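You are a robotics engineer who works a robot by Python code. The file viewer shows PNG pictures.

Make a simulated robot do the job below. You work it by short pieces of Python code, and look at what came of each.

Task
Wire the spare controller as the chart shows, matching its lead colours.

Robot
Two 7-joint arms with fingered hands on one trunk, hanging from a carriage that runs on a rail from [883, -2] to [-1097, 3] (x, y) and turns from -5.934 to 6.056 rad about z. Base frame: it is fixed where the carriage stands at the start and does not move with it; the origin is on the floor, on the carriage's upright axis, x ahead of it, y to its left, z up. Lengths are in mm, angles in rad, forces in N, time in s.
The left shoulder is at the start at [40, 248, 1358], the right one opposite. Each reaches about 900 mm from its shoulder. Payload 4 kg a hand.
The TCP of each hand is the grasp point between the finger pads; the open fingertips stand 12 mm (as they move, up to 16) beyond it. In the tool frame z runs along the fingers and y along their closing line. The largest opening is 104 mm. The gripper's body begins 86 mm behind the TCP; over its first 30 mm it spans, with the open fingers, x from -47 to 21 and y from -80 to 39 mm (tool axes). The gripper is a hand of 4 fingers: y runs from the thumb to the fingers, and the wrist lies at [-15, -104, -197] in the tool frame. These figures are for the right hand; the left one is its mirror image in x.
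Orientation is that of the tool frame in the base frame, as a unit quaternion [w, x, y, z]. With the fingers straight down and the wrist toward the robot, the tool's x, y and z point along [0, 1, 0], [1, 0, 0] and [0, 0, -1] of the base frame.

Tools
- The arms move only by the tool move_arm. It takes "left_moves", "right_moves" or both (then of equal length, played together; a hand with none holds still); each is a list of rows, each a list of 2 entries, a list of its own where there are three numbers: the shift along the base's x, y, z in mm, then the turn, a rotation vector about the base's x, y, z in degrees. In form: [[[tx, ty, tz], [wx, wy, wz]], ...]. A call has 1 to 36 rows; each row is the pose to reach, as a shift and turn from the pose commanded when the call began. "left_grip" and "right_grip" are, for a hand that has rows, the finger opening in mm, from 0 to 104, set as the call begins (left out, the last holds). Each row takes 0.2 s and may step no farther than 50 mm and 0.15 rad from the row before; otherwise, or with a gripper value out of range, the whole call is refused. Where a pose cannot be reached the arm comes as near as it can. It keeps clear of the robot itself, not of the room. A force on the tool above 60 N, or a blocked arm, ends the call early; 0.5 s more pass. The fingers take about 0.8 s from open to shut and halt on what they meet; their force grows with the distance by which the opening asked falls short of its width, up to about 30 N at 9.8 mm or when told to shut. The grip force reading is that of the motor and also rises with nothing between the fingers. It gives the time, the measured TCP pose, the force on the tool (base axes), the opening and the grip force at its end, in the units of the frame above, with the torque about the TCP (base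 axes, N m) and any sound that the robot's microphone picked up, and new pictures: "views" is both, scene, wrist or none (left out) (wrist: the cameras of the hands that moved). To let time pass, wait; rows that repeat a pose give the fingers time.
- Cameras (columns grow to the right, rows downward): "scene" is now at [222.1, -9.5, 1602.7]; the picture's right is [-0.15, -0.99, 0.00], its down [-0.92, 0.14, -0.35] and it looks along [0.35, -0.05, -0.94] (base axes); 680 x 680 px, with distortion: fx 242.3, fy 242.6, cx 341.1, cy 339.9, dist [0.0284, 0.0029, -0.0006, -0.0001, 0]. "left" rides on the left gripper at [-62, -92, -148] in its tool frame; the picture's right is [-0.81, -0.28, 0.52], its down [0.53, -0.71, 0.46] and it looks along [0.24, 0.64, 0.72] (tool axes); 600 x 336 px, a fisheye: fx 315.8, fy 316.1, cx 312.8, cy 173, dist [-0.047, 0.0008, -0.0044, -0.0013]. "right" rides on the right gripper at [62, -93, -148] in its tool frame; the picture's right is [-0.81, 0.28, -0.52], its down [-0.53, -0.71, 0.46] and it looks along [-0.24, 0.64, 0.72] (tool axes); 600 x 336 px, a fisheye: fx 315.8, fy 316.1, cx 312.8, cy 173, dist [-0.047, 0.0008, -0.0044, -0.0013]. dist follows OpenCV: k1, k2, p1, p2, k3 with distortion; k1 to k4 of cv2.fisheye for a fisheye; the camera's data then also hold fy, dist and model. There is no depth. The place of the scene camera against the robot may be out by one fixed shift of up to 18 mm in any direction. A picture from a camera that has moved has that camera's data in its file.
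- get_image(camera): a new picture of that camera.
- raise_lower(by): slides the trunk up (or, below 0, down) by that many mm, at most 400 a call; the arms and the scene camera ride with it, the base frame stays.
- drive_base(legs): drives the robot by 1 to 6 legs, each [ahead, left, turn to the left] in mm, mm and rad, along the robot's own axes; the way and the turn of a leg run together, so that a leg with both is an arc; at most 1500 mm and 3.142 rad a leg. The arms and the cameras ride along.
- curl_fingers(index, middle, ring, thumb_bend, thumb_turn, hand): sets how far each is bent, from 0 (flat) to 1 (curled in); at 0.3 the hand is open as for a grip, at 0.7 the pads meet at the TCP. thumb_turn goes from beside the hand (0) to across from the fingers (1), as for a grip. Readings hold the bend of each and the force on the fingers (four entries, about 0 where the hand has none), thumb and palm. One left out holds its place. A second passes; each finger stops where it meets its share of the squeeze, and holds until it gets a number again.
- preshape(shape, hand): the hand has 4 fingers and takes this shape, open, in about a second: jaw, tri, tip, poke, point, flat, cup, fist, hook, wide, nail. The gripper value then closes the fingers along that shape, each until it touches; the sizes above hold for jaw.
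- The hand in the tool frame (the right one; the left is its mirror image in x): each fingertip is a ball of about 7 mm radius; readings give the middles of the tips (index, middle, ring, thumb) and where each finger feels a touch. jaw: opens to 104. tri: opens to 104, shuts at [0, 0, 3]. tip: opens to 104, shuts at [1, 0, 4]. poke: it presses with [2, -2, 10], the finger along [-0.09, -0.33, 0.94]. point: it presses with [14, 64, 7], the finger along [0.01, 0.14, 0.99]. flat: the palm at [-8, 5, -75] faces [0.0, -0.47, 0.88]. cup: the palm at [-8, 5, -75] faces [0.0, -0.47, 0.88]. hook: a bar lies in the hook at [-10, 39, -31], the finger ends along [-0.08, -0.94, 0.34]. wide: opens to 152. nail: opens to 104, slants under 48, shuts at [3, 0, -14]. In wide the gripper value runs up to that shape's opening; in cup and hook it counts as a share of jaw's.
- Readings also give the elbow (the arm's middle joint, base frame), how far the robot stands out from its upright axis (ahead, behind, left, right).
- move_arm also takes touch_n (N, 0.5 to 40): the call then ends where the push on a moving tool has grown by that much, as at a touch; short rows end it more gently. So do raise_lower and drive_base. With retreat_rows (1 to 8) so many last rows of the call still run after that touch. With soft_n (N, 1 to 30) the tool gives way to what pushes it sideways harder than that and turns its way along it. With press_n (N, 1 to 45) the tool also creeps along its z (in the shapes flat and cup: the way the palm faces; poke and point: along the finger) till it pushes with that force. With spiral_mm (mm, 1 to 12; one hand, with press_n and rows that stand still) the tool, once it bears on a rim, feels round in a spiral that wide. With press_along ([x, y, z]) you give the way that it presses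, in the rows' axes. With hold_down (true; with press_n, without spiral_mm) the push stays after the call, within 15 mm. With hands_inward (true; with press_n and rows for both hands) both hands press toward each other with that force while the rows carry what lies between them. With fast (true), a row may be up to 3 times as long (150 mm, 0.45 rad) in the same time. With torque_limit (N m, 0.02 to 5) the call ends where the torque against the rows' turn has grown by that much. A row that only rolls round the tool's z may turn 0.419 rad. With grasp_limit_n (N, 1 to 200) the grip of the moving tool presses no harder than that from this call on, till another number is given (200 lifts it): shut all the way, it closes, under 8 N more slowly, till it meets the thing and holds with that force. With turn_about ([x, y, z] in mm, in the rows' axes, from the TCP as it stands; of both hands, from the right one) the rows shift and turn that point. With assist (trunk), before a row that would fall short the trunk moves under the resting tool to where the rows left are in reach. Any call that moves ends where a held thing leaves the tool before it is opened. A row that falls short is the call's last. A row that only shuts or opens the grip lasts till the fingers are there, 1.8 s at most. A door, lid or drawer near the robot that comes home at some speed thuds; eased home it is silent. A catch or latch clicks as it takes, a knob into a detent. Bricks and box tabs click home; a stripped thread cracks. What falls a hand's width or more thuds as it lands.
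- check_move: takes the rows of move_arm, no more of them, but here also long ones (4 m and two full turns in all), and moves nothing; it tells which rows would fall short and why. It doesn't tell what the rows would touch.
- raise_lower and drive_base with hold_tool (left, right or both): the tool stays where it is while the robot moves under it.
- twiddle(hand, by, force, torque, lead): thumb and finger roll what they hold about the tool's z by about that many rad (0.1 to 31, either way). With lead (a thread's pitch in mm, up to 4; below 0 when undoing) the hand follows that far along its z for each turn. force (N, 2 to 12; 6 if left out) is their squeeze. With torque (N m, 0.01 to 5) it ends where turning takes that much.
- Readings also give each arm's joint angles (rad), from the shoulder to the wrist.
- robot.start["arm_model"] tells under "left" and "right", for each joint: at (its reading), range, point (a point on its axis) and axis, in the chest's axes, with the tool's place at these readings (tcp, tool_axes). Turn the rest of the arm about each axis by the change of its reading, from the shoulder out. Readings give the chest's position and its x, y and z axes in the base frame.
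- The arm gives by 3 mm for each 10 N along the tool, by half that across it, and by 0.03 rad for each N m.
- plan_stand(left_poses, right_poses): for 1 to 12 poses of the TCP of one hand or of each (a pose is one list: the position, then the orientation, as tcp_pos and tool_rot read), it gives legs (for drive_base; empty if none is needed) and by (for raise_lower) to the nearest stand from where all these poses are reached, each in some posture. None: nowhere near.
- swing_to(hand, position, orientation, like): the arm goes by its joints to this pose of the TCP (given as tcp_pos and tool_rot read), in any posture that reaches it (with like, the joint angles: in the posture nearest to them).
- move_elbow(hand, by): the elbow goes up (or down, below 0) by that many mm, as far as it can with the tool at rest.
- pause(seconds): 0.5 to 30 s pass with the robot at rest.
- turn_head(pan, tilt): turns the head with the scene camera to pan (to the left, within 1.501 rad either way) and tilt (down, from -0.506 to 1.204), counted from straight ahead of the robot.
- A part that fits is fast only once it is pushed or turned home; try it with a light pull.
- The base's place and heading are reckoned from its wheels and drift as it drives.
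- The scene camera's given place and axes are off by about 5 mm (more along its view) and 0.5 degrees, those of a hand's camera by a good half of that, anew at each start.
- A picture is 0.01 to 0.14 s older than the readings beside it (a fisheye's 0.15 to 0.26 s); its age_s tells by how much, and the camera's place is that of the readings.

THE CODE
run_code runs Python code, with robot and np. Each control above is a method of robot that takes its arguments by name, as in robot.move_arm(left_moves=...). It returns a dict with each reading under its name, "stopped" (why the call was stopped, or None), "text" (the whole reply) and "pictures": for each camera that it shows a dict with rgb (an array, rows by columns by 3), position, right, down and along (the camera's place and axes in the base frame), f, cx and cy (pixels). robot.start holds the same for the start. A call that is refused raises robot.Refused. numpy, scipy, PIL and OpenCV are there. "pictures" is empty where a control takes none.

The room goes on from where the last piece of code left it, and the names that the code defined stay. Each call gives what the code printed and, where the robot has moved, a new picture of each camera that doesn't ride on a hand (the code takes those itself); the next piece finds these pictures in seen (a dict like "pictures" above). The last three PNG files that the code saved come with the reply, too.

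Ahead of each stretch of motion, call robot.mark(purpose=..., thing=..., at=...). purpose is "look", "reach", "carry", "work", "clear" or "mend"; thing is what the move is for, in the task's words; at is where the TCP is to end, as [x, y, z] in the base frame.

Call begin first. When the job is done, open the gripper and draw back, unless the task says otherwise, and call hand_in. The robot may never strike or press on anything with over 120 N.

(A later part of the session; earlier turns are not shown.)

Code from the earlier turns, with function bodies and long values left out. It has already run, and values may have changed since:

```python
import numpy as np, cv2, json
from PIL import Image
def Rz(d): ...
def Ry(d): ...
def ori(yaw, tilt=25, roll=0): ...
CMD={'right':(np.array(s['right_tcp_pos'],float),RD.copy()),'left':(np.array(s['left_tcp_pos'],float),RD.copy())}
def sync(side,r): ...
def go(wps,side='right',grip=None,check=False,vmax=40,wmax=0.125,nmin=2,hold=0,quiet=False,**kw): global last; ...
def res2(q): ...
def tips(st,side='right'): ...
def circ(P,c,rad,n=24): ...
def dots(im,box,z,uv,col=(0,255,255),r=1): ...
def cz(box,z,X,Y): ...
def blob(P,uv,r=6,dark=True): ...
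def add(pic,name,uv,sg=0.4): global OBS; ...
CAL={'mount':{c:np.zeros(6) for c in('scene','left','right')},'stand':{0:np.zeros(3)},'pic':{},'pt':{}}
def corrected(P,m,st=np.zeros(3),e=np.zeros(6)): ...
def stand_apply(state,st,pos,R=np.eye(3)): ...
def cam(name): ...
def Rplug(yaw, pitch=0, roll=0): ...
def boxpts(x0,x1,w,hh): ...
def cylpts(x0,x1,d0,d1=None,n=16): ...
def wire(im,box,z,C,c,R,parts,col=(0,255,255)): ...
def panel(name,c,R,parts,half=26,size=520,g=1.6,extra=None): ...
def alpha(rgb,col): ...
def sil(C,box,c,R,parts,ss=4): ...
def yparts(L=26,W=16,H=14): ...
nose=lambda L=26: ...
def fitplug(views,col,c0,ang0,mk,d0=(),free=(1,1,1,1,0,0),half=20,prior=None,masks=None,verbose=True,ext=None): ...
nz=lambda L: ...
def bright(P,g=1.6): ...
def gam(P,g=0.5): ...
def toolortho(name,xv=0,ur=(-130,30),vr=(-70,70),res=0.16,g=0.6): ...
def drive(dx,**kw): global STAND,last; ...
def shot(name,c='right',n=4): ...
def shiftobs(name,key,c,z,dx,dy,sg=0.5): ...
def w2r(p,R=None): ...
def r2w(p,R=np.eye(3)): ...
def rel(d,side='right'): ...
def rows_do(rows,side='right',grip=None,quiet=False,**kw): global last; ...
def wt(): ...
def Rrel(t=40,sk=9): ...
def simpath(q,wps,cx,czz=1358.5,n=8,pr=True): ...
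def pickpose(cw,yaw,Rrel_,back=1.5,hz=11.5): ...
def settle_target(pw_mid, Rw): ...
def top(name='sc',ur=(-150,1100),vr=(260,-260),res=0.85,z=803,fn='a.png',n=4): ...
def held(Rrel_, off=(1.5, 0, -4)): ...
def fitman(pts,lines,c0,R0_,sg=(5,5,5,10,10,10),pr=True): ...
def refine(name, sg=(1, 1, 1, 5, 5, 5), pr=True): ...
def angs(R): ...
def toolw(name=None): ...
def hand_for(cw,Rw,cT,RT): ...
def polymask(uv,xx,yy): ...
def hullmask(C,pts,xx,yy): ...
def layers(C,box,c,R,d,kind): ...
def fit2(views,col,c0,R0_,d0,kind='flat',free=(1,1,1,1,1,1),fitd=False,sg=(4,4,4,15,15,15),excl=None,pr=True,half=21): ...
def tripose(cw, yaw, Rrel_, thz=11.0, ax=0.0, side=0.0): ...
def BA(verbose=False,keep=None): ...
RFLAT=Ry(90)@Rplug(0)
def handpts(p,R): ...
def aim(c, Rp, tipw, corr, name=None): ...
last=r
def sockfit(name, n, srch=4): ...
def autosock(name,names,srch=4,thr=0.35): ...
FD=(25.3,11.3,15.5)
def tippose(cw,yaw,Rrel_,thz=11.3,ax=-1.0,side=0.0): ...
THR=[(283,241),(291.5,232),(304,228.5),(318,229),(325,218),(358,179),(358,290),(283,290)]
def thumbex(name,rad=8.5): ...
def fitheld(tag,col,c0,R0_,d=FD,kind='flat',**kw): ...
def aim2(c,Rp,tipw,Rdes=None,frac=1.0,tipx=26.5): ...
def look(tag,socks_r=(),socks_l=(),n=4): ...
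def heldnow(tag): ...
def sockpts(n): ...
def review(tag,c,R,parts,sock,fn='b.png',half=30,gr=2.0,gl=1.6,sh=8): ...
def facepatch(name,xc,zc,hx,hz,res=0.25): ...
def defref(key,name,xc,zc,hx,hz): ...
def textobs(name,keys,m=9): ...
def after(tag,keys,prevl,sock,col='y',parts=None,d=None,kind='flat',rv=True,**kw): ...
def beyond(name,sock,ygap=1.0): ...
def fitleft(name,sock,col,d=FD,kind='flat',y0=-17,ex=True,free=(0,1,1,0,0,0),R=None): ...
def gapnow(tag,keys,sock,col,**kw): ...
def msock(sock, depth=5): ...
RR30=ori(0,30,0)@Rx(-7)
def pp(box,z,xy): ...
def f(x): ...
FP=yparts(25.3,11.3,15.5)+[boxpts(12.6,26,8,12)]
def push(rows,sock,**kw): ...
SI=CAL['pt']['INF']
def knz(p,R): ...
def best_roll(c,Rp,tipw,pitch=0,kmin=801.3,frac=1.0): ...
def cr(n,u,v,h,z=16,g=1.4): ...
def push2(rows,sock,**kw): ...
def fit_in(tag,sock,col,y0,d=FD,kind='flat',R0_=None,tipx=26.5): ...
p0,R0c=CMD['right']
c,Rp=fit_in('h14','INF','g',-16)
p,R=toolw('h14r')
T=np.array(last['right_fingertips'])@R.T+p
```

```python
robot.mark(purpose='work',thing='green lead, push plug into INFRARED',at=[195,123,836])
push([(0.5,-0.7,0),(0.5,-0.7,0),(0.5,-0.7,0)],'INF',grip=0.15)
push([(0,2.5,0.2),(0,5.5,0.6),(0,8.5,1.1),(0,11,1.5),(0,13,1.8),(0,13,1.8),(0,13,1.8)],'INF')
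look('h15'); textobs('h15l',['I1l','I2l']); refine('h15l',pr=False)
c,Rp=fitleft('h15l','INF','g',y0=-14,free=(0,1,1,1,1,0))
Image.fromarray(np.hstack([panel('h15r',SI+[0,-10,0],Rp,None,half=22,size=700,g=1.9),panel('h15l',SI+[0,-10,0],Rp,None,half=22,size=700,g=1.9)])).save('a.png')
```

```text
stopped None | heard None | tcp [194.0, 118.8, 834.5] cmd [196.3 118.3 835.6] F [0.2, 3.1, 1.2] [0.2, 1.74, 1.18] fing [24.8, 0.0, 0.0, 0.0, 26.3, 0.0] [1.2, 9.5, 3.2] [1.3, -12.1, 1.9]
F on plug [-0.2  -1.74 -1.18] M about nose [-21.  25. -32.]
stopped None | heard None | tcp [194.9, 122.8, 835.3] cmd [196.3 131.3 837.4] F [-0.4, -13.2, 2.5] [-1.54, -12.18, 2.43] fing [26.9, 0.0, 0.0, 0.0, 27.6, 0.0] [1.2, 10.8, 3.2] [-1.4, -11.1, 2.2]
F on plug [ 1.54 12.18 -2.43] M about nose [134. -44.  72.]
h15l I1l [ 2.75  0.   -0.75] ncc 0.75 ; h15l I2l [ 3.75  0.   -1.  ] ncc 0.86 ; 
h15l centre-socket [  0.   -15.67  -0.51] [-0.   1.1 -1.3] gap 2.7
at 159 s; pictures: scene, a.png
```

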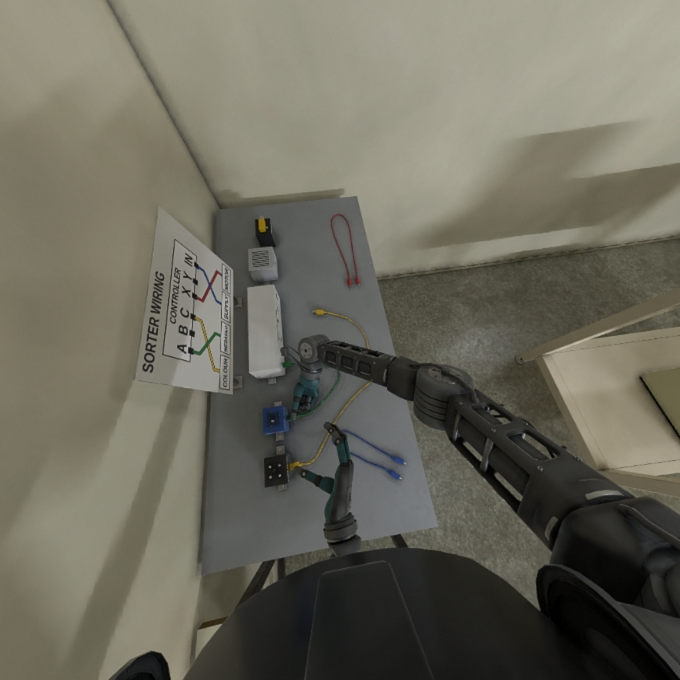

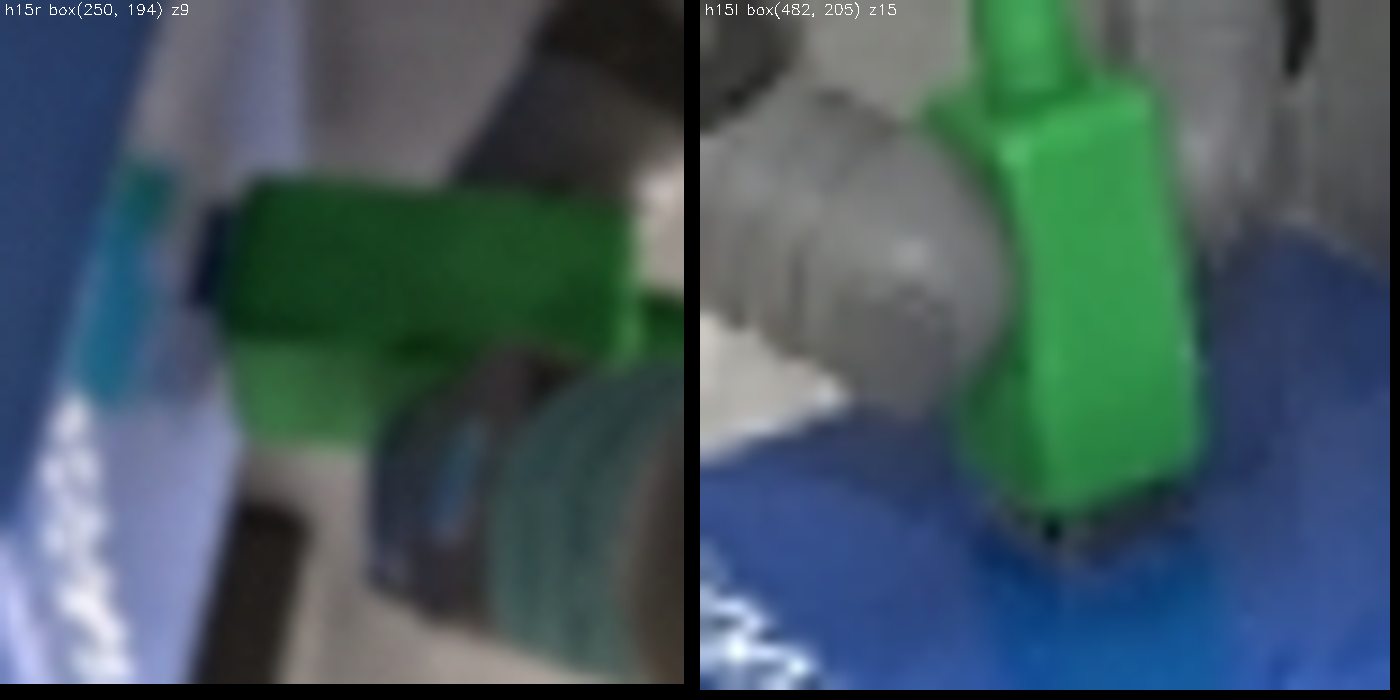

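```python
push([(-0.7,0.5,1.5),(-1.2,1.5,2.9),(-1.3,3,3.3),(-1.3,3,3.3),(-1.3,3,3.3)],'INF')
look('h16'); textobs('h16l',['I1l','I2l']); refine('h16l',pr=False)
c,Rp=fitleft('h16l','INF','g',y0=-14,free=(0,1,1,1,1,0))
Image.fromarray(np.hstack([panel('h16r',SI+[0,-10,0],Rp,None,half=22,size=700,g=1.9),panel('h16l',SI+[0,-10,0],Rp,None,half=22,size=700,g=1.9)])).save('a.png')
```

```text
stopped None | heard snap | tcp [194.6, 124.4, 836.2] cmd [195.  134.3 840.7] F [-1.7, -13.8, -0.6] [-0.64, -13.38, -1.76] fing [28.3, 0.0, 0.0, 0.1, 26.1, 0.0] [1.2, 10.8, 3.2] [0.8, -10.9, 1.2]
F on plug [ 0.64 13.38  1.76] M about nose [40.  2. 59.]
h16l I1l [ 2.25  0.   -0.5 ] ncc 0.79 ; h16l I2l [ 4.25  0.   -1.25] ncc 0.72 ; 
h16l centre-socket [  0.   -12.49   0.09] [ 0.  -0.2 -1.7] gap -0.5
at 160 s; pictures: scene, a.png
```

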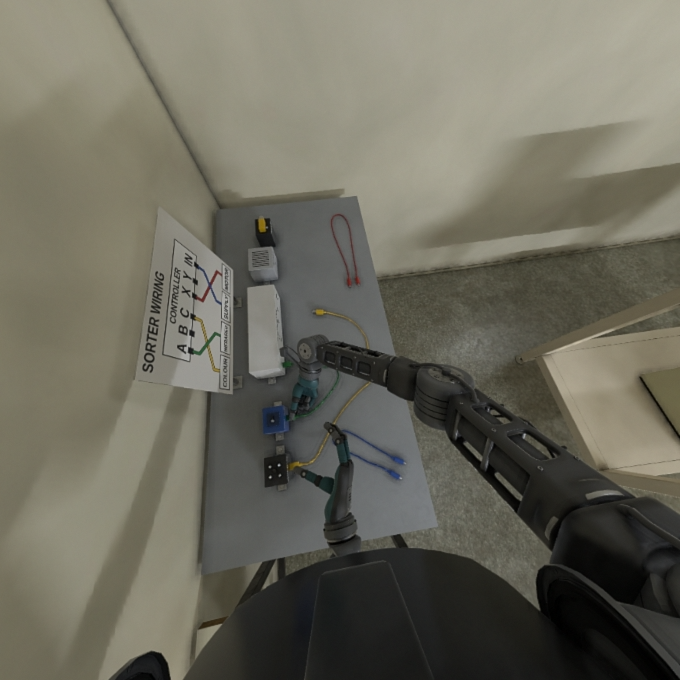

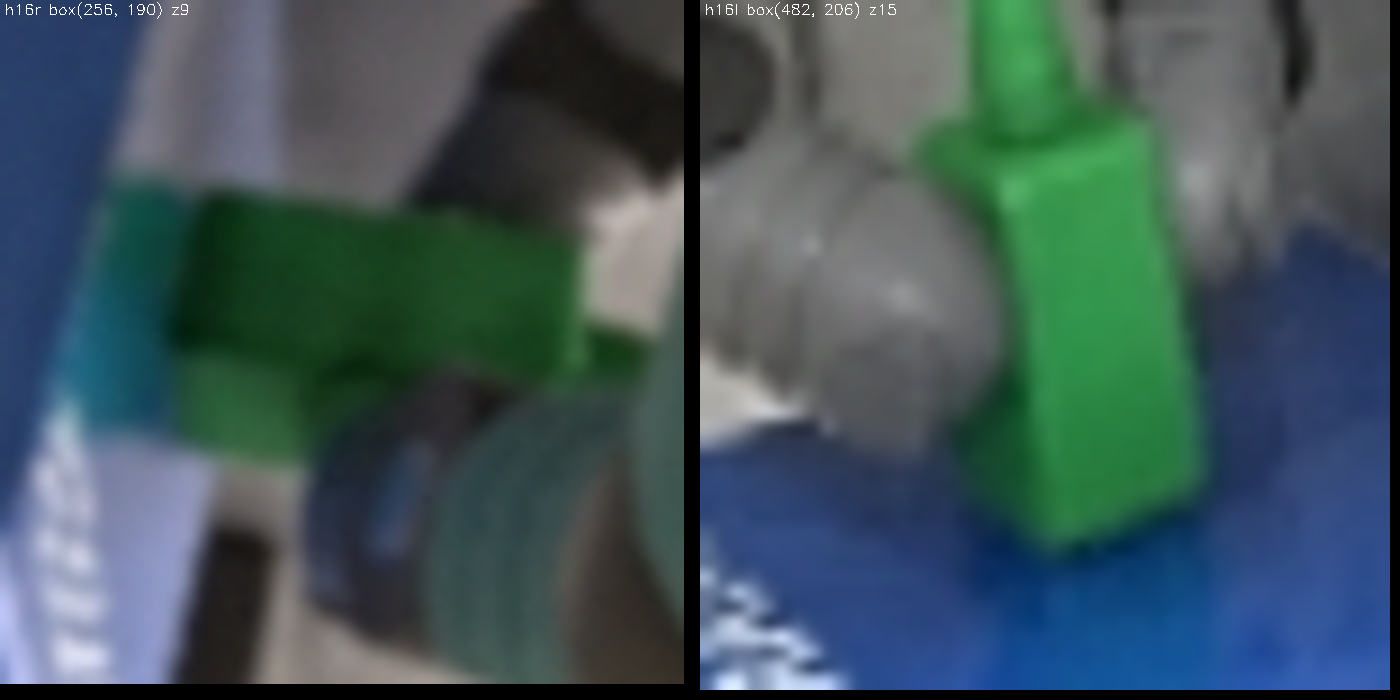

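```python
push([(0.3,-5,-1.6),(0.6,-10,-3.3),(0.8,-14.5,-4.8),(0.8,-14.5,-4.8),(0.8,-14.5,-4.8)],'INF')
c,Rp=gapnow('h17',['I1l','I2l'],'INF','g',y0=-13)
Image.fromarray(np.hstack([panel('h17r',SI+[0,-10,0],Rp,None,half=22,size=700,g=1.9),panel('h17l',SI+[0,-10,0],Rp,None,half=22,size=700,g=1.9)])).save('a.png')
top('sc',ur=(-50,750),res=0.6,fn='b.png')
```

```text
stopped None | heard None | tcp [193.0, 122.5, 835.8] cmd [195.8 119.8 835.9] F [-2.1, 2.9, 2.3] [-1.05, 2.24, 2.46] fing [25.4, 0.1, 0.1, 0.1, 27.8, 0.0] [2.5, 10.4, 3.5] [2.7, -11.8, 2.0]
F on plug [ 1.05 -2.24 -2.46] M about nose [-21.  34.  32.]
h17l I1l [ 1.5   0.   -1.25] ncc 0.91 ; h17l I2l [ 2.25  0.   -1.25] ncc 0.66 REJ; 
h17l centre-socket [  0.   -12.32   0.44] [ 0.  -0.5 -2.2] gap -0.7
at 162 s; pictures: scene, a.png, b.png
```

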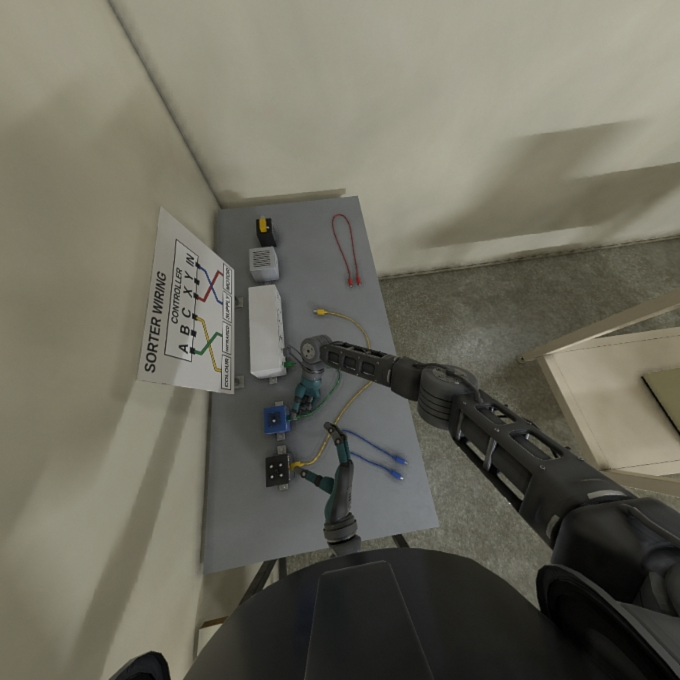

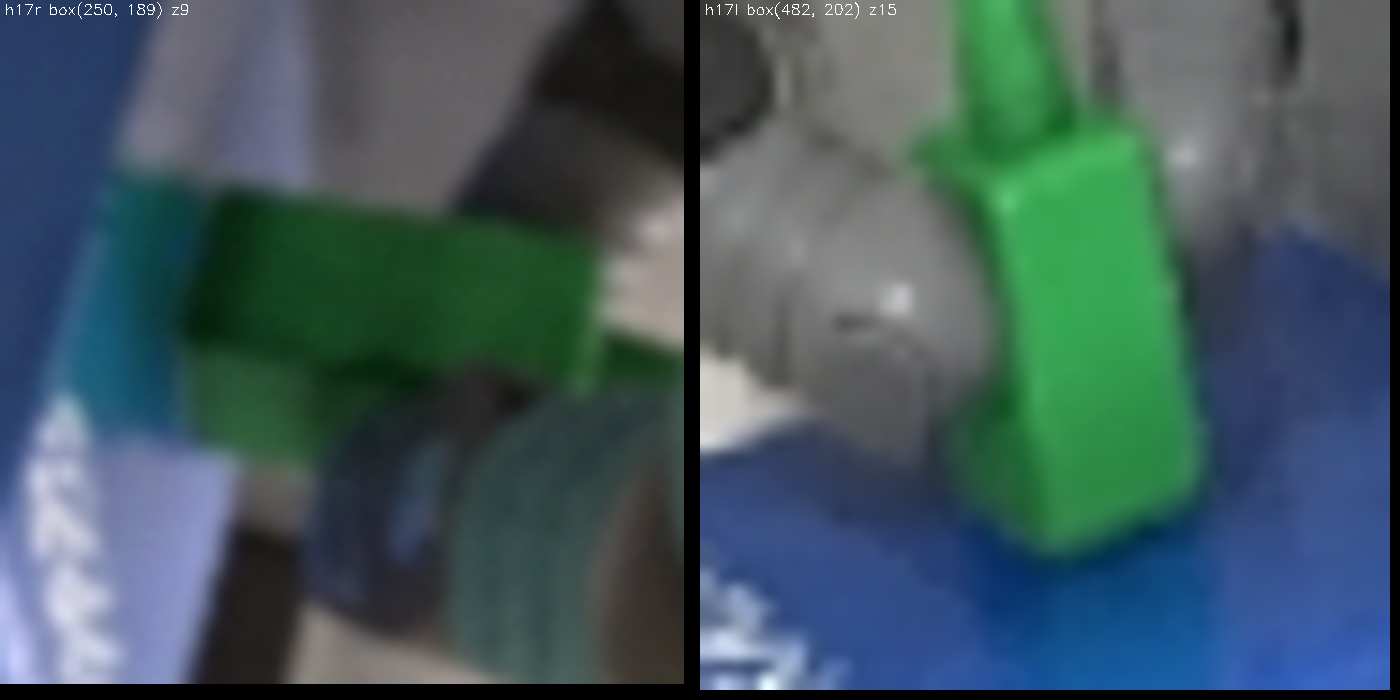

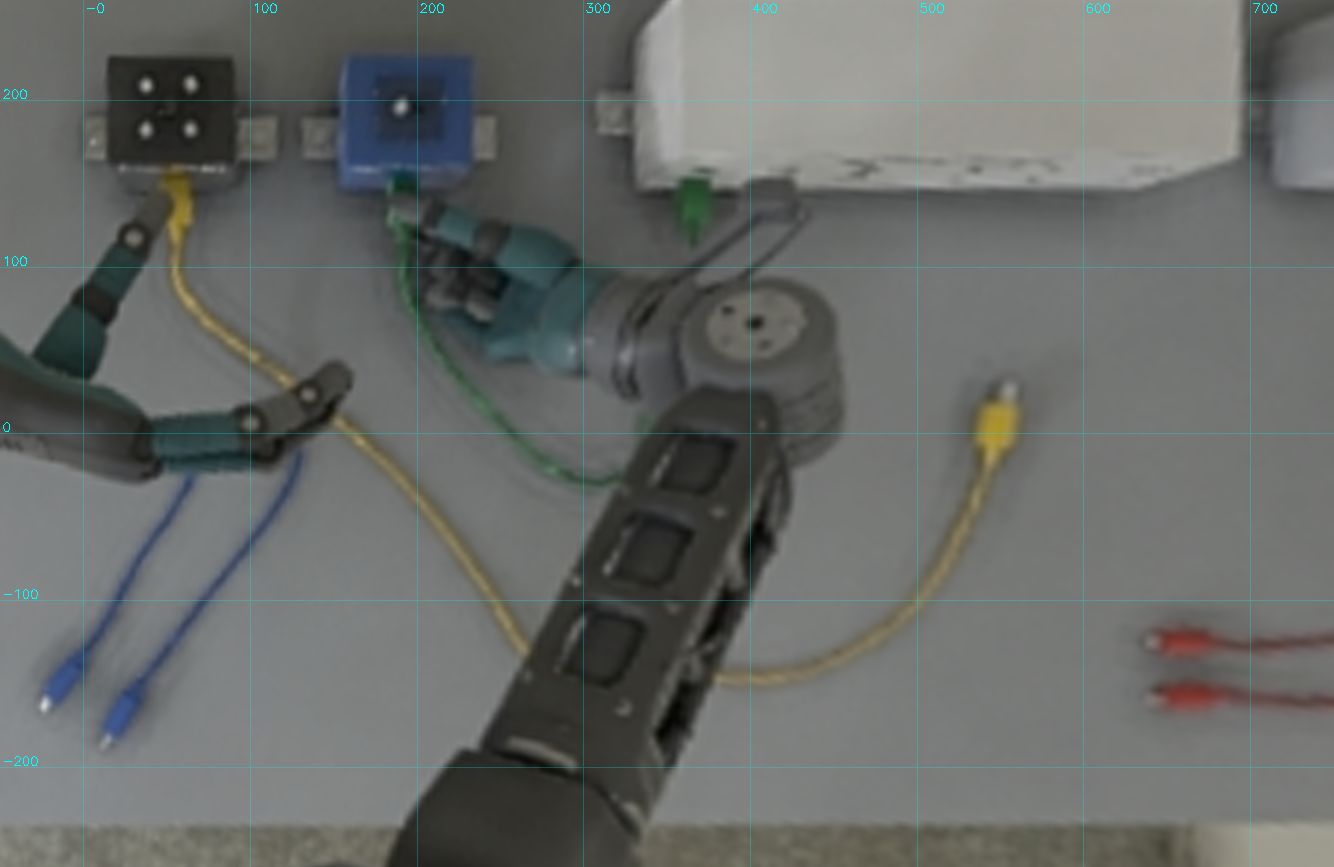

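```python
robot.mark(purpose='clear',thing='green lead, plug in INFRARED',at=[310,0,890])
p0,R0c=CMD['right']
r=rows_do([[(-0.5,1,0.6),(0,0,0)],[(-0.5,1.5,0.8),(0,0,0)],[(-0.5,1.5,0.8),(0,0,0)]],grip=14.5,quiet=True)
print(last['right_contact_force'],last['right_grip_width'],last['right_finger forces'])
wps=[(p0+[13,-2,1.5],R0c),(p0+[28,-12,8],R0c),((260,65,890),Rz(0)@Ry(55)@ori(0,30,0)),((315,0,885),Rz(-6)@Ry(12)@ori(0,30,0))]
c=go(wps,check=True)
if 'every row' in c['text']:
    r=go(wps,vmax=28,quiet=True)
    print(last['right_contact_force'],last['right_grip_width'],last['right_finger forces'])
    c,Rp=gapnow('h18',['I1l','I2l'],'INF','g',y0=-13,ex=False)
    robot.mark(purpose='reach',thing='yellow lead, second plug',at=[546,0,814])
    drive(228)
    look('k0'); autosock('k0l',('B','C','X','Y','IN'),3); textobs('k0l',['Atl','Btl','Ctl']); autosock('k0r',('B','C','X','Y','IN','SUP'),5); BA()
    top('sc',ur=(0,1050),res=0.7,fn='b.png')
    Image.fromarray(np.hstack([cam('k0r')['rgb'],cam('k0l')['rgb']]).astype(np.uint8)).save('a.png')
```

```text
[-0.1, 0.0, -0.9] 12.8 [2.7, 0.0, 0.0, 0.0, 2.2, 0.0]
12 rows: every row is in reach
right fingertips at the last pose, as now bent (base frame): [[324.0, 2.0, 879.0], [313.0, -31.0, 923.0], [308.0, -49.0, 922.0], [300.0, 4.0, 886.0]]
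[0.2, -0.3, -0.8] 14.4 [0.0, 0.0, 0.0, 0.1, 0.0, 0.1]
h18l I1l [ 0.5   0.   -0.75] ncc 1.00 ; h18l I2l [ 0.75  0.   -0.75] ncc 0.99 ; 
h18l centre-socket [  0.   -12.33   0.2 ] [ 0.  -0.4 -3. ] gap -0.7
time 167.8
stopped None
right_tcp_pos [540.6, -0.1, 885.6]
right_tool_rot [-0.249, 0.732, 0.622, 0.126]
right_contact_force [-0.3, -0.4, -0.3]
right_ft_torque [-0.01, 0.0, -0.02]
right_grip_width 14.4
right_gripper_force 0.1
right_bend [0.64, 0.93, 0.95, 0.65, 1.0]
right_finger forces [0.0, 0.1, 0.1, 0.1, 0.0, 0.0]
right_fingertips [[1.2, 14.6, 3.9], [-7.6, -4.6, -47.0], [-25.1, -7.0, -55.6], [-0.2, -15.5, 2.6]]
right_joint angles [0.777, 0.67, -1.564, 1.915, 0.286, -0.892, 1.904]
right_elbow [358.3, -431.2, 1164.6]
chest position [128.8, -2.2, 1360.0]
robot x, y, heading [126.2, -1.0, 0.004]
stands out [464.0, 296.0, 353.0, 489.0]
k0l: B [-1.9 -0.2] q0.06 ; C [-1.4  0. ] q0.02 ; X [-1.1  0.1] q0.02 ; Y [-1.1  0.1] q0.09 ; IN [-0.6 -0.4] q0.09 ; 
k0l Atl [1.5 0.  0.5] ncc 0.90 ; k0l Btl [1.25 0.   1.  ] ncc 0.96 ; k0l Ctl [1.25 0.   1.25] ncc 0.93 ; 
k0r: B out; C [ 1.1 -1.4] q0.01 ; X [ 1.3 -1.6] q0.01 ; Y [ 1.3 -1.7] q0.01 ; IN [ 1.5 -1.6] q0.02 ; SUP [ 1.4 -1.4] q0.02 ; 
cost 119.6 mount {'scene': array([-0.89,  0.16, -3.53,  1.25, -0.39, -2.06]), 'left': array([ 0.88,  1.25, -4.53,  0.35, -3.12,  0.97]), 'right': array([ 1.92,  2.48,  1.93, -0.9 ,  0.38,  2.89])} stand [-0.31 -0.38  2.79]
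{'A': array([357.51, 143.79, 837.98]), 'B': array([402.46, 143.71, 838.01]), 'C': array([447.46, 143.66, 838.  ]), 'X': array([507.46, 143.68, 838.02]), 'Y': array([552.48, 143.77, 837.9 ]), 'IN': array([604.51, 143.73, 838.05]), 'INF': array([191.96, 143.8 , 837.88]), 'SUP': array([762.82, 143.76, 838.17]), 'COL': array([ 62.07, 143.83, 837.76])}
at 168 s; pictures: scene, b.png, a.png
```

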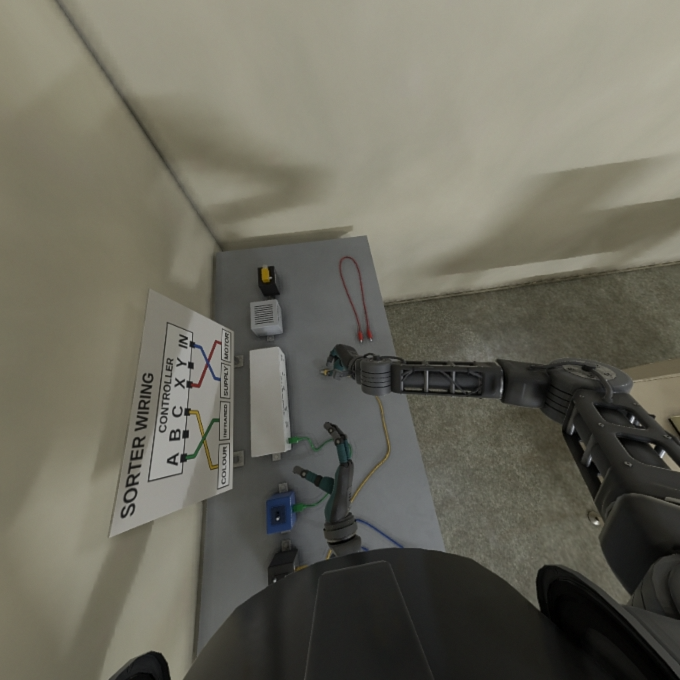

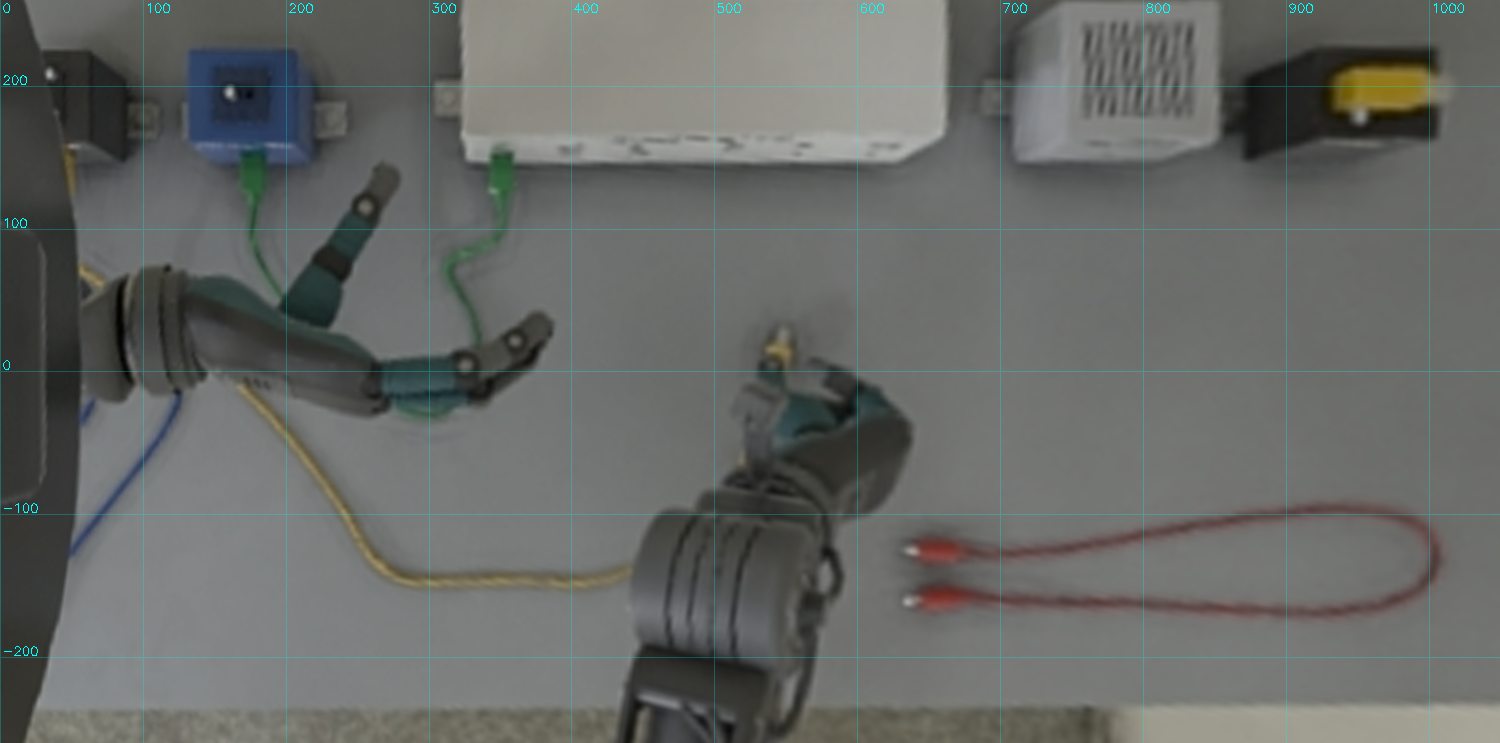

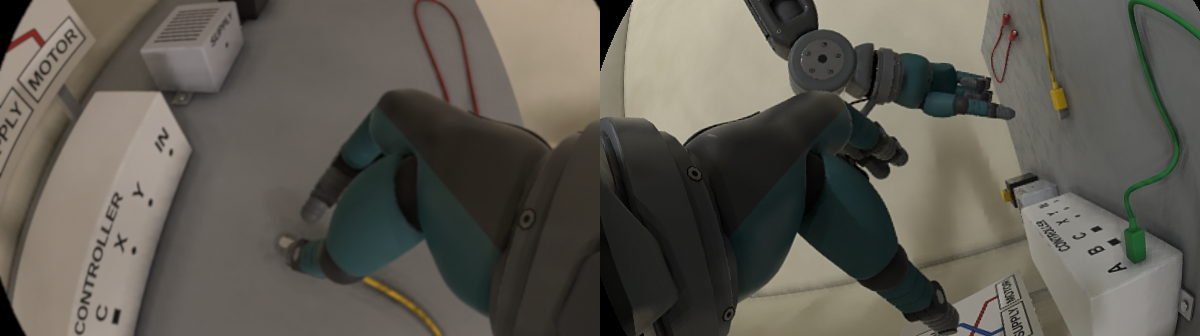

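```python
best=[]
for roll in(-30,0,30):
    c,R,_=fit2(['k0l','h0r','g6l'],'y',np.array([545,3,810.5]),Rplug(-10,0,roll),FD,sg=(4,4,2,10,15,15),half=19)
    print(roll,angs(R),R[:,2]); best.append((c,R))
c,R=best[1]
Image.fromarray(np.vstack([np.hstack([panel(n,c,R,P_,half=34,size=400,g=1.7) for n in('k0l','h0r','g6l','g6r')]) for P_ in(FP,None)])).save('a.png')
```

```text
c [545.56   2.85 810.1 ] moved [ 0.56 -0.15 -0.4   6.5  32.51  0.45] dims (25.3, 11.3, 15.5) cost 3.9
-30 [-9.8  0.8 86.7] [ 0.05 -0.02  1.  ]
c [545.46   2.95 810.17] moved [ 0.46 -0.05 -0.33  2.07  3.89  1.51] dims (25.3, 11.3, 15.5) cost 3.8
0 [-8.5  1.4 85.6] [ 0.07 -0.04  1.  ]
c [546.62   2.78 808.78] moved [ 1.62 -0.22 -1.72  0.69  3.41  0.94] dims (25.3, 11.3, 15.5) cost 3.4
30 [-9.1  0.1 56.5] [ 0.54 -0.09  0.83]
at 168 s; pictures: a.png
```

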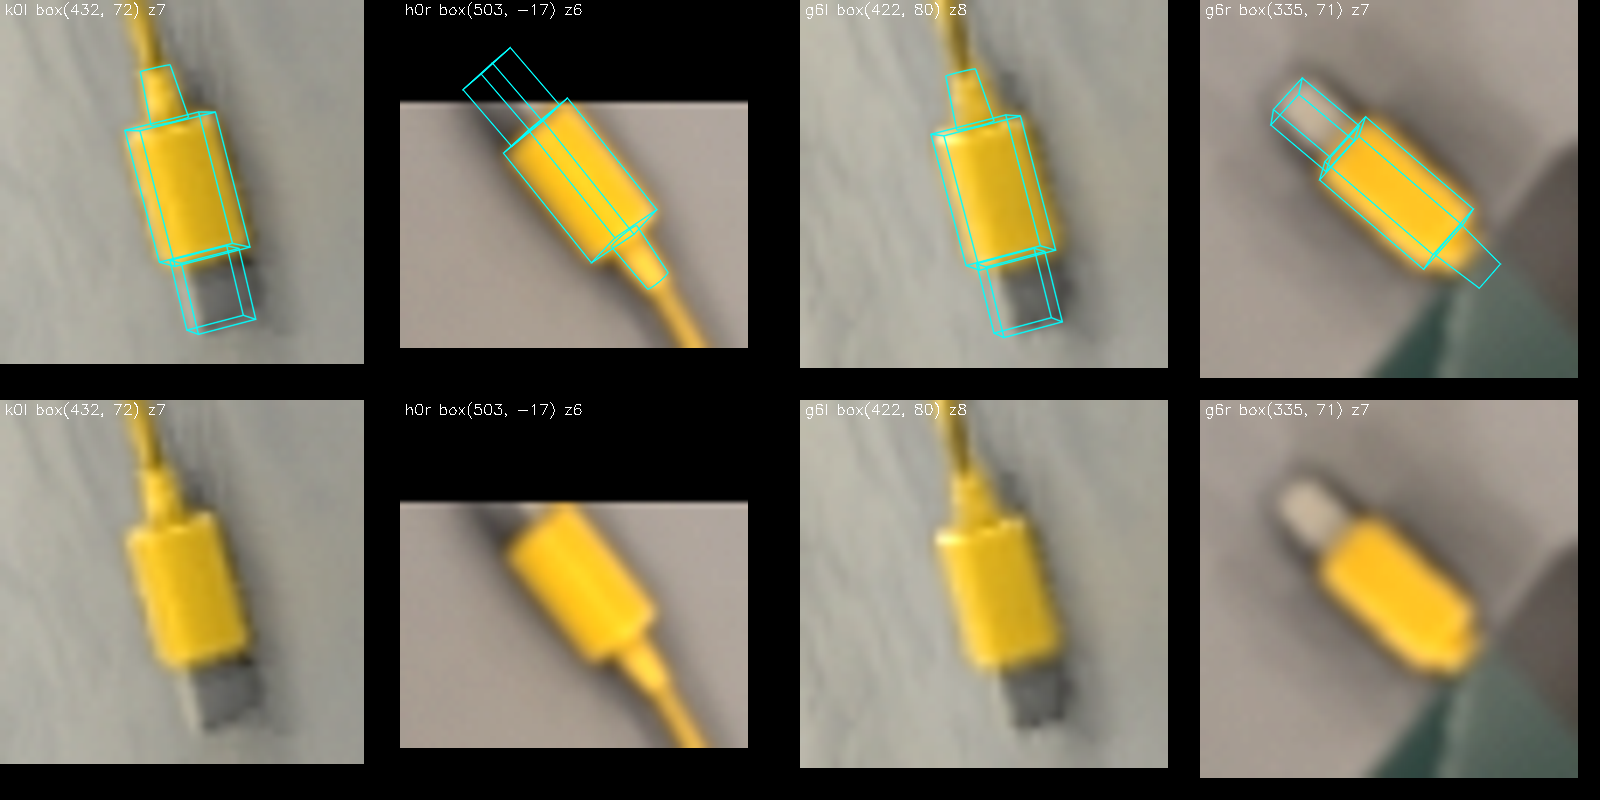

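```python
cY=np.array([545.6,2.9,810.3]); RY=Rplug(-9)
pg,Rg=tippose(cY,-9+3,RR30,thz=8,ax=-4.5); print(pg)
wps=[(pg+[-1,-9,24],Rg)]
c=go(wps,check=True); go([(pg,Rg)],check=True)
if 'every row' in c['text']:
    r=go(wps,grip=21,hold=1,vmax=25,quiet=True); print(wt(),last['right_grip_width'])
    look('k1',('C','X','Y','IN'),('B','C','X')); shot('sc','scene',4)
    c1,R1,_=fit2(['k1r','k1l'],'y',cY,RY,FD,free=(1,1,1,0,0,1),half=19,excl={'k1r':[THR]},sg=(4,4,2,8,8,8)); print(angs(R1))
    p,R=toolw('k1r'); print('hand true - reading',p-toolw()[0])
    Image.fromarray(np.hstack([panel(n,c1,R1,FP,half=44,size=520,g=1.7,extra=np.array(last['right_fingertips'])[[0,3]]@R.T+p) for n in('k1r','k1l','sc')])).save('a.png')
```

```text
[544.5   -4.33 811.37]
3 rows: every row is in reach
right fingertips at the last pose, as now bent (base frame): [[557.0, -13.0, 833.0], [530.0, -43.0, 870.0], [524.0, -61.0, 868.0], [529.0, -10.0, 830.0]]
3 rows: every row is in reach
right fingertips at the last pose, as now bent (base frame): [[558.0, -4.0, 809.0], [531.0, -34.0, 846.0], [525.0, -52.0, 844.0], [530.0, -1.0, 806.0]]
[[560.   -15.14 832.02]
 [529.19 -42.57 870.21]
 [523.76 -61.38 868.59]
 [525.47  -9.64 829.88]] 20.3
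k1r: C [-0.3  4. ] q0.00 ; X [-0.8  3.3] q0.01 ; Y [-0.9  2.4] q0.01 ; IN [-0.9  1.8] q0.02 ; 
k1r pic err [ 1.92  0.99 -0.32  1.94  0.01 -3.94] res px [ 0.  -0.1  0.  -0.1  0.   0.1 -0.   0.1]
k1l: B [0.2 0.7] q0.06 ; C [0.3 0.7] q0.02 ; X [0.3 0.6] q0.03 ; 
k1l pic err [ 0.03 -0.17  0.01 -0.43 -0.46 -1.6 ] res px [ 0.1  0.  -0.1 -0.   0.  -0. ]
c [544.49   2.64 810.64] moved [-1.11 -0.26  0.34  0.    0.   -1.64] dims (25.3, 11.3, 15.5) cost 3.4
[-10.6   0.   90. ]
hand true - reading [ 3.65  3.21 -0.19]
at 170 s; pictures: scene, a.png
```

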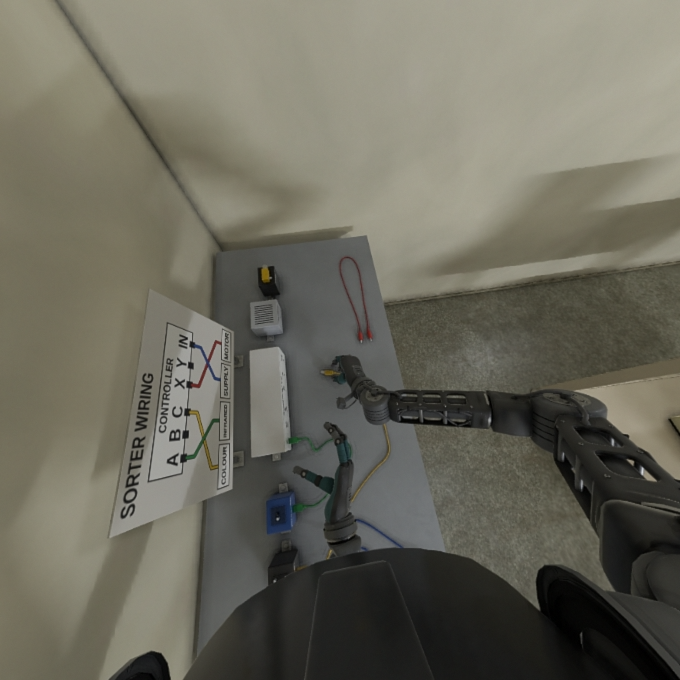

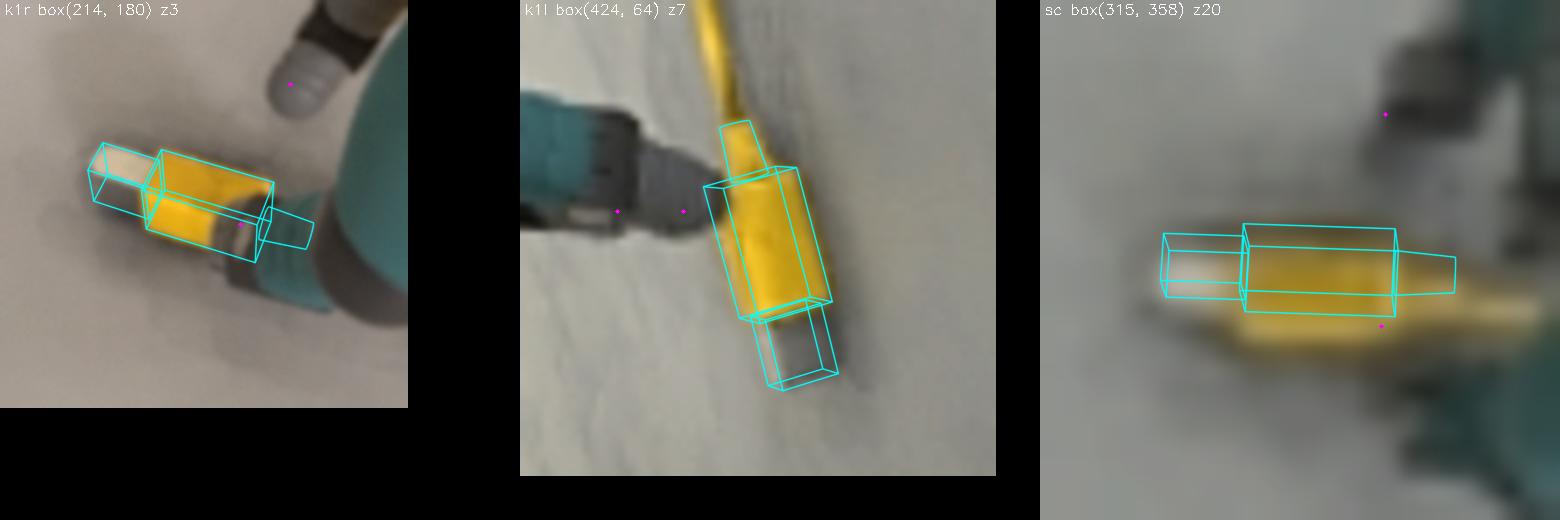

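```python
pg,Rg=tippose(np.array([541.3,1.0,810]),-6.5,RR30,thz=7.5,ax=-4.5); print(pg)
r=go([(pg+[0,-1,10],Rg),(pg,Rg)],vmax=5,touch_n=2.2,quiet=True); print(last['stopped'],wt(),last['right_finger forces'],last.get('right_touch'))
look('k2',('C','X','Y','IN'),('B','C','X'))
p,R=toolw('k2r')
c1,R1,_=fit2(['k2r','k2l'],'y',c1,R1,FD,free=(1,1,1,0,0,1),half=19,excl={'k2r':[THR],'k2l':[thumbex('k2l')]},sg=(4,4,2,8,8,8)); print(angs(R1))
T=np.array(last['right_fingertips'])[[0,3]]@R.T+p; print((T-c1)@R1)
Image.fromarray(np.hstack([panel(n,c1,R1,None,half=34,size=700,g=1.7,extra=T) for n in('k2r','k2l')])).save('a.png')
```

```text
[540.14  -6.2  810.87]
stopped in row 6 (right hand): the force on the tool changed by as much as was asked; the commanded pose now lies on the row's line, as far along as the tool got [[556.78  -7.51 811.75]
 [525.64 -34.71 849.84]
 [520.04 -53.47 848.18]
 [522.3   -1.68 809.55]] [0.1, 0.0, 0.1, 0.0, 0.2, 0.0] None
k2r: C [-0.9  1.6] q0.00 ; X [-0.8  1. ] q0.01 ; Y [-0.7  0.4] q0.01 ; IN [-0.5  0.2] q0.02 ; 
k2r pic err [ 1.2   0.73 -0.65 -0.22  0.22 -0.91] res px [ 0.1 -0.1 -0.  -0.1 -0.   0.1 -0.   0. ]
k2l: B [-0.   0.8] q0.05 ; C [0.1 0.7] q0.03 ; X [0.1 0.7] q0.02 ; 
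k2l pic err [-0.04 -0.21 -0.12 -0.95 -0.46 -1.4 ] res px [ 0.1 -0.  -0.1 -0.  -0.   0. ]
c [544.25   3.54 809.97] moved [-0.25  0.9  -0.67  0.    0.   -3.55] dims (25.3, 11.3, 15.5) cost 3.3
[-14.2   0.   90. ]
[[ -5.43 -16.16   3.21]
 [ -8.12  18.7    1.1 ]]
at 172 s; pictures: scene, a.png
```

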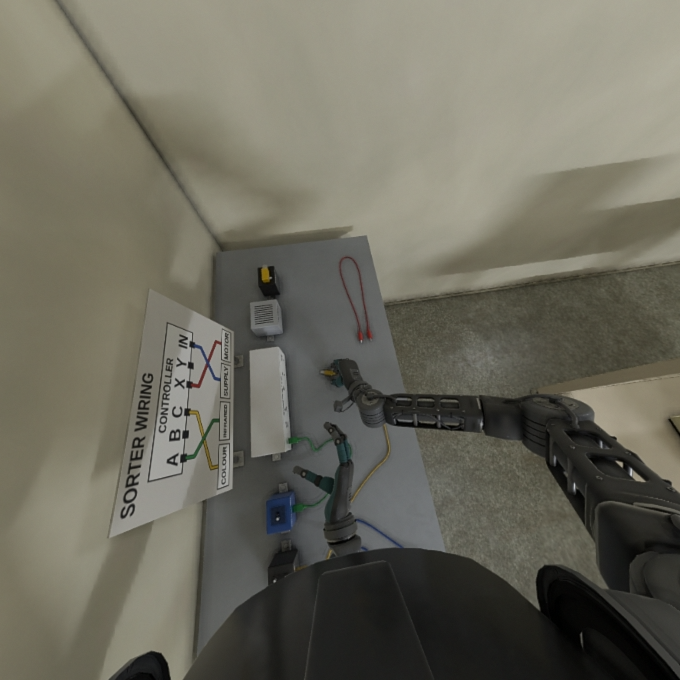

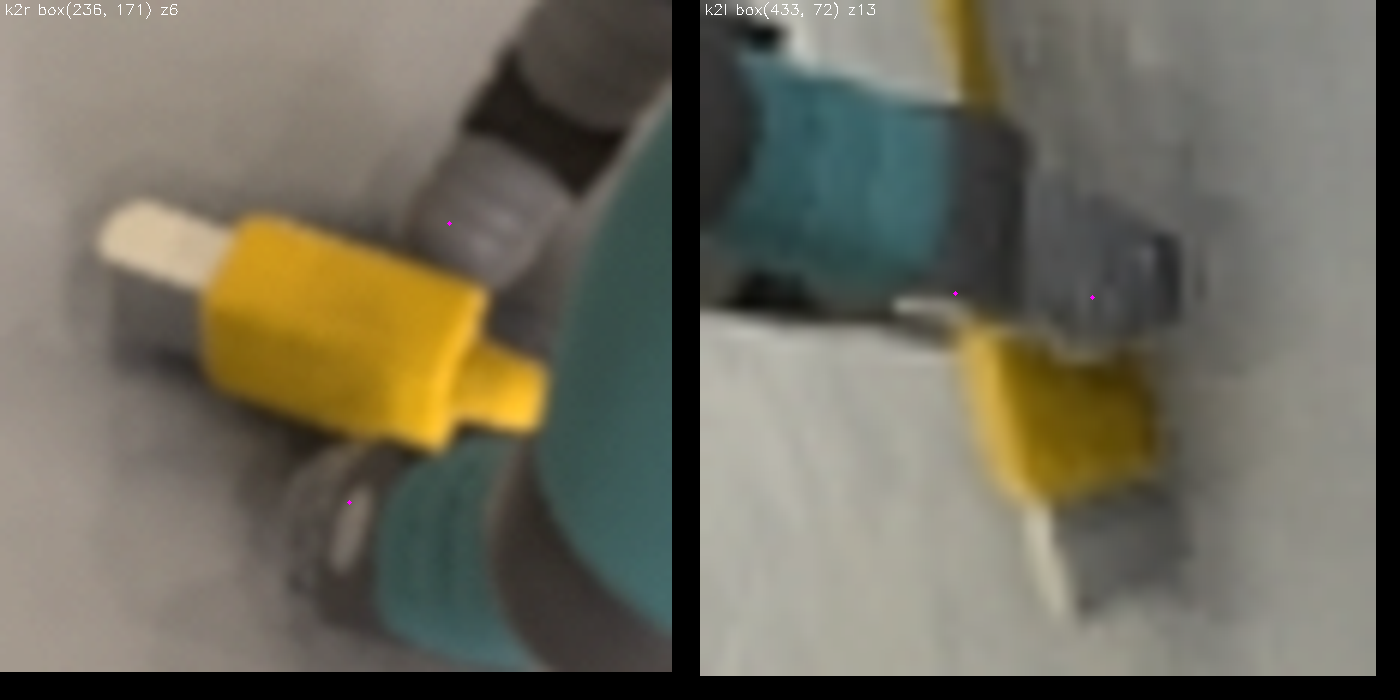

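```python
r=rows_do([[(1.2,2,0.5),(0,0,0)]]*4,grip=3.3,quiet=True)
print(last['right_grip_width'],last['right_finger forces'],last['right_fingertips'],last['right_contact_force'])
look('k3',('C','X','Y','IN'),('B','C','X'))
p,R=toolw('k3r')
c,Rp=fitheld('k3','y',c1,R1,sg=(3,3,3,8,8,8),half=17); print(angs(Rp))
cT=R.T@(c-p); RT=R.T@Rp; print(cT,RT)
SC=CAL['pt']['C']
for e in np.arange(0,15,0.5):
    pp_,Rp_=hand_for(SC+[0,-46,6],Ry(-e)@RFLAT,cT,RT)
    if knz(pp_,Rp_)-6>=801: break
print(e,pp_)
if min(last['right_finger forces'][0],last['right_finger forces'][4])>6:
    robot.mark(purpose='carry',thing='yellow lead, second plug to port C',at=[452,122,838])
    p0,R0c=CMD['right']
    wps=[(p0+[-3,4,22],R0c),((505,40,865),Rz(-3)@Ry(38)@RR30),(pp_+[8,-12,12],Ry(-8)@Rp_),(pp_,Rp_)]
    ck=go(wps,check=True)
    if 'every row' in ck['text']:
        r=go(wps,vmax=25,wmax=0.11,hold=1,quiet=True); print(last['right_contact_force'],last['right_finger forces'],last['right_fingertips'])
        look('k4',('B','C','X'),('B','C'))
        c0,R0_=heldnow('k4')
        c,Rp=fitheld('k4','y',c0,R0_,sg=(3,3,3,8,8,8),half=17); print(c-SC,angs(Rp))
        review('k4',c,Rp,FP,'C',fn='a.png',sh=14,half=36)
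        top('sc',ur=(0,1050),res=0.7,fn='b.png')
```

```text
8.7 [18.2, 0.0, 0.0, 0.0, 18.1, 0.1] [[0.9, 10.6, 4.0], [-8.5, -4.1, -51.9], [-25.6, -7.4, -60.3], [0.6, -11.3, 2.8]] [-0.4, 0.5, -0.4]
k3r: C [-0.3  3.4] q0.00 ; X [-0.8  2.8] q0.01 ; Y [-0.8  2.1] q0.01 ; IN [-0.8  1.6] q0.02 ; 
k3r pic err [ 1.51  0.55 -0.    1.67 -0.16 -2.78] res px [ 0.  -0.   0.  -0.1 -0.   0.1 -0.   0.1]
k3l: B [0.2 0.9] q0.05 ; C [0.3 0.9] q0.02 ; X [0.2 0.8] q0.03 ; 
k3l pic err [ 0.05 -0.26 -0.05 -0.86 -0.48 -1.91] res px [ 0.1 -0.  -0.1 -0.   0.   0. ]
c [539.93   5.88 811.24] moved [-4.31  2.34  1.27 -1.1  -1.82  0.93] dims (25.3, 11.3, 15.5) cost 6.0
[-13.3  -0.6  87.9]
[ 5.19 -3.2   6.78] [[ 0.85  0.08  0.52]
 [ 0.05 -1.    0.07]
 [ 0.52 -0.03 -0.85]]
4.0 [451.57  89.35 840.86]
13 rows: every row is in reach
right fingertips at the last pose, as now bent (base frame): [[450.0, 93.0, 831.0], [491.0, 56.0, 850.0], [489.0, 37.0, 852.0], [448.0, 90.0, 853.0]]
[0.1, 0.2, -0.1] [13.3, 0.0, 0.1, 0.0, 13.1, 0.1] [[3.3, 10.9, 3.7], [-7.9, -2.6, -59.0], [-25.3, -4.0, -64.8], [4.0, -10.9, 3.5]]
k4r: B [-0.1  0. ] q0.02 ; C [-0.1  0.4] q0.01 ; X [-0.1  1.5] q0.01 ; 
k4r pic err [ 1.44 -0.4   0.33 -0.47  1.86  0.47] res px [-0.   0.1  0.   0.1 -0.  -0.1]
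k4l: B [0.1 0.5] q0.05 ; C [0.3 0.5] q0.03 ; 
k4l pic err [-0.05 -0.12 -0.02 -0.4  -0.52 -1.26] res px [ 0.1  0.  -0.1 -0. ]
c [443.96 103.84 843.54] moved [-0.43  3.38 -1.56  1.29  1.24 -4.23] dims (25.3, 11.3, 15.5) cost 8.5
[ -3.5  -39.82   5.53] [-4.3  1.1  2.8]
at 177 s; pictures: scene, a.png, b.png
```

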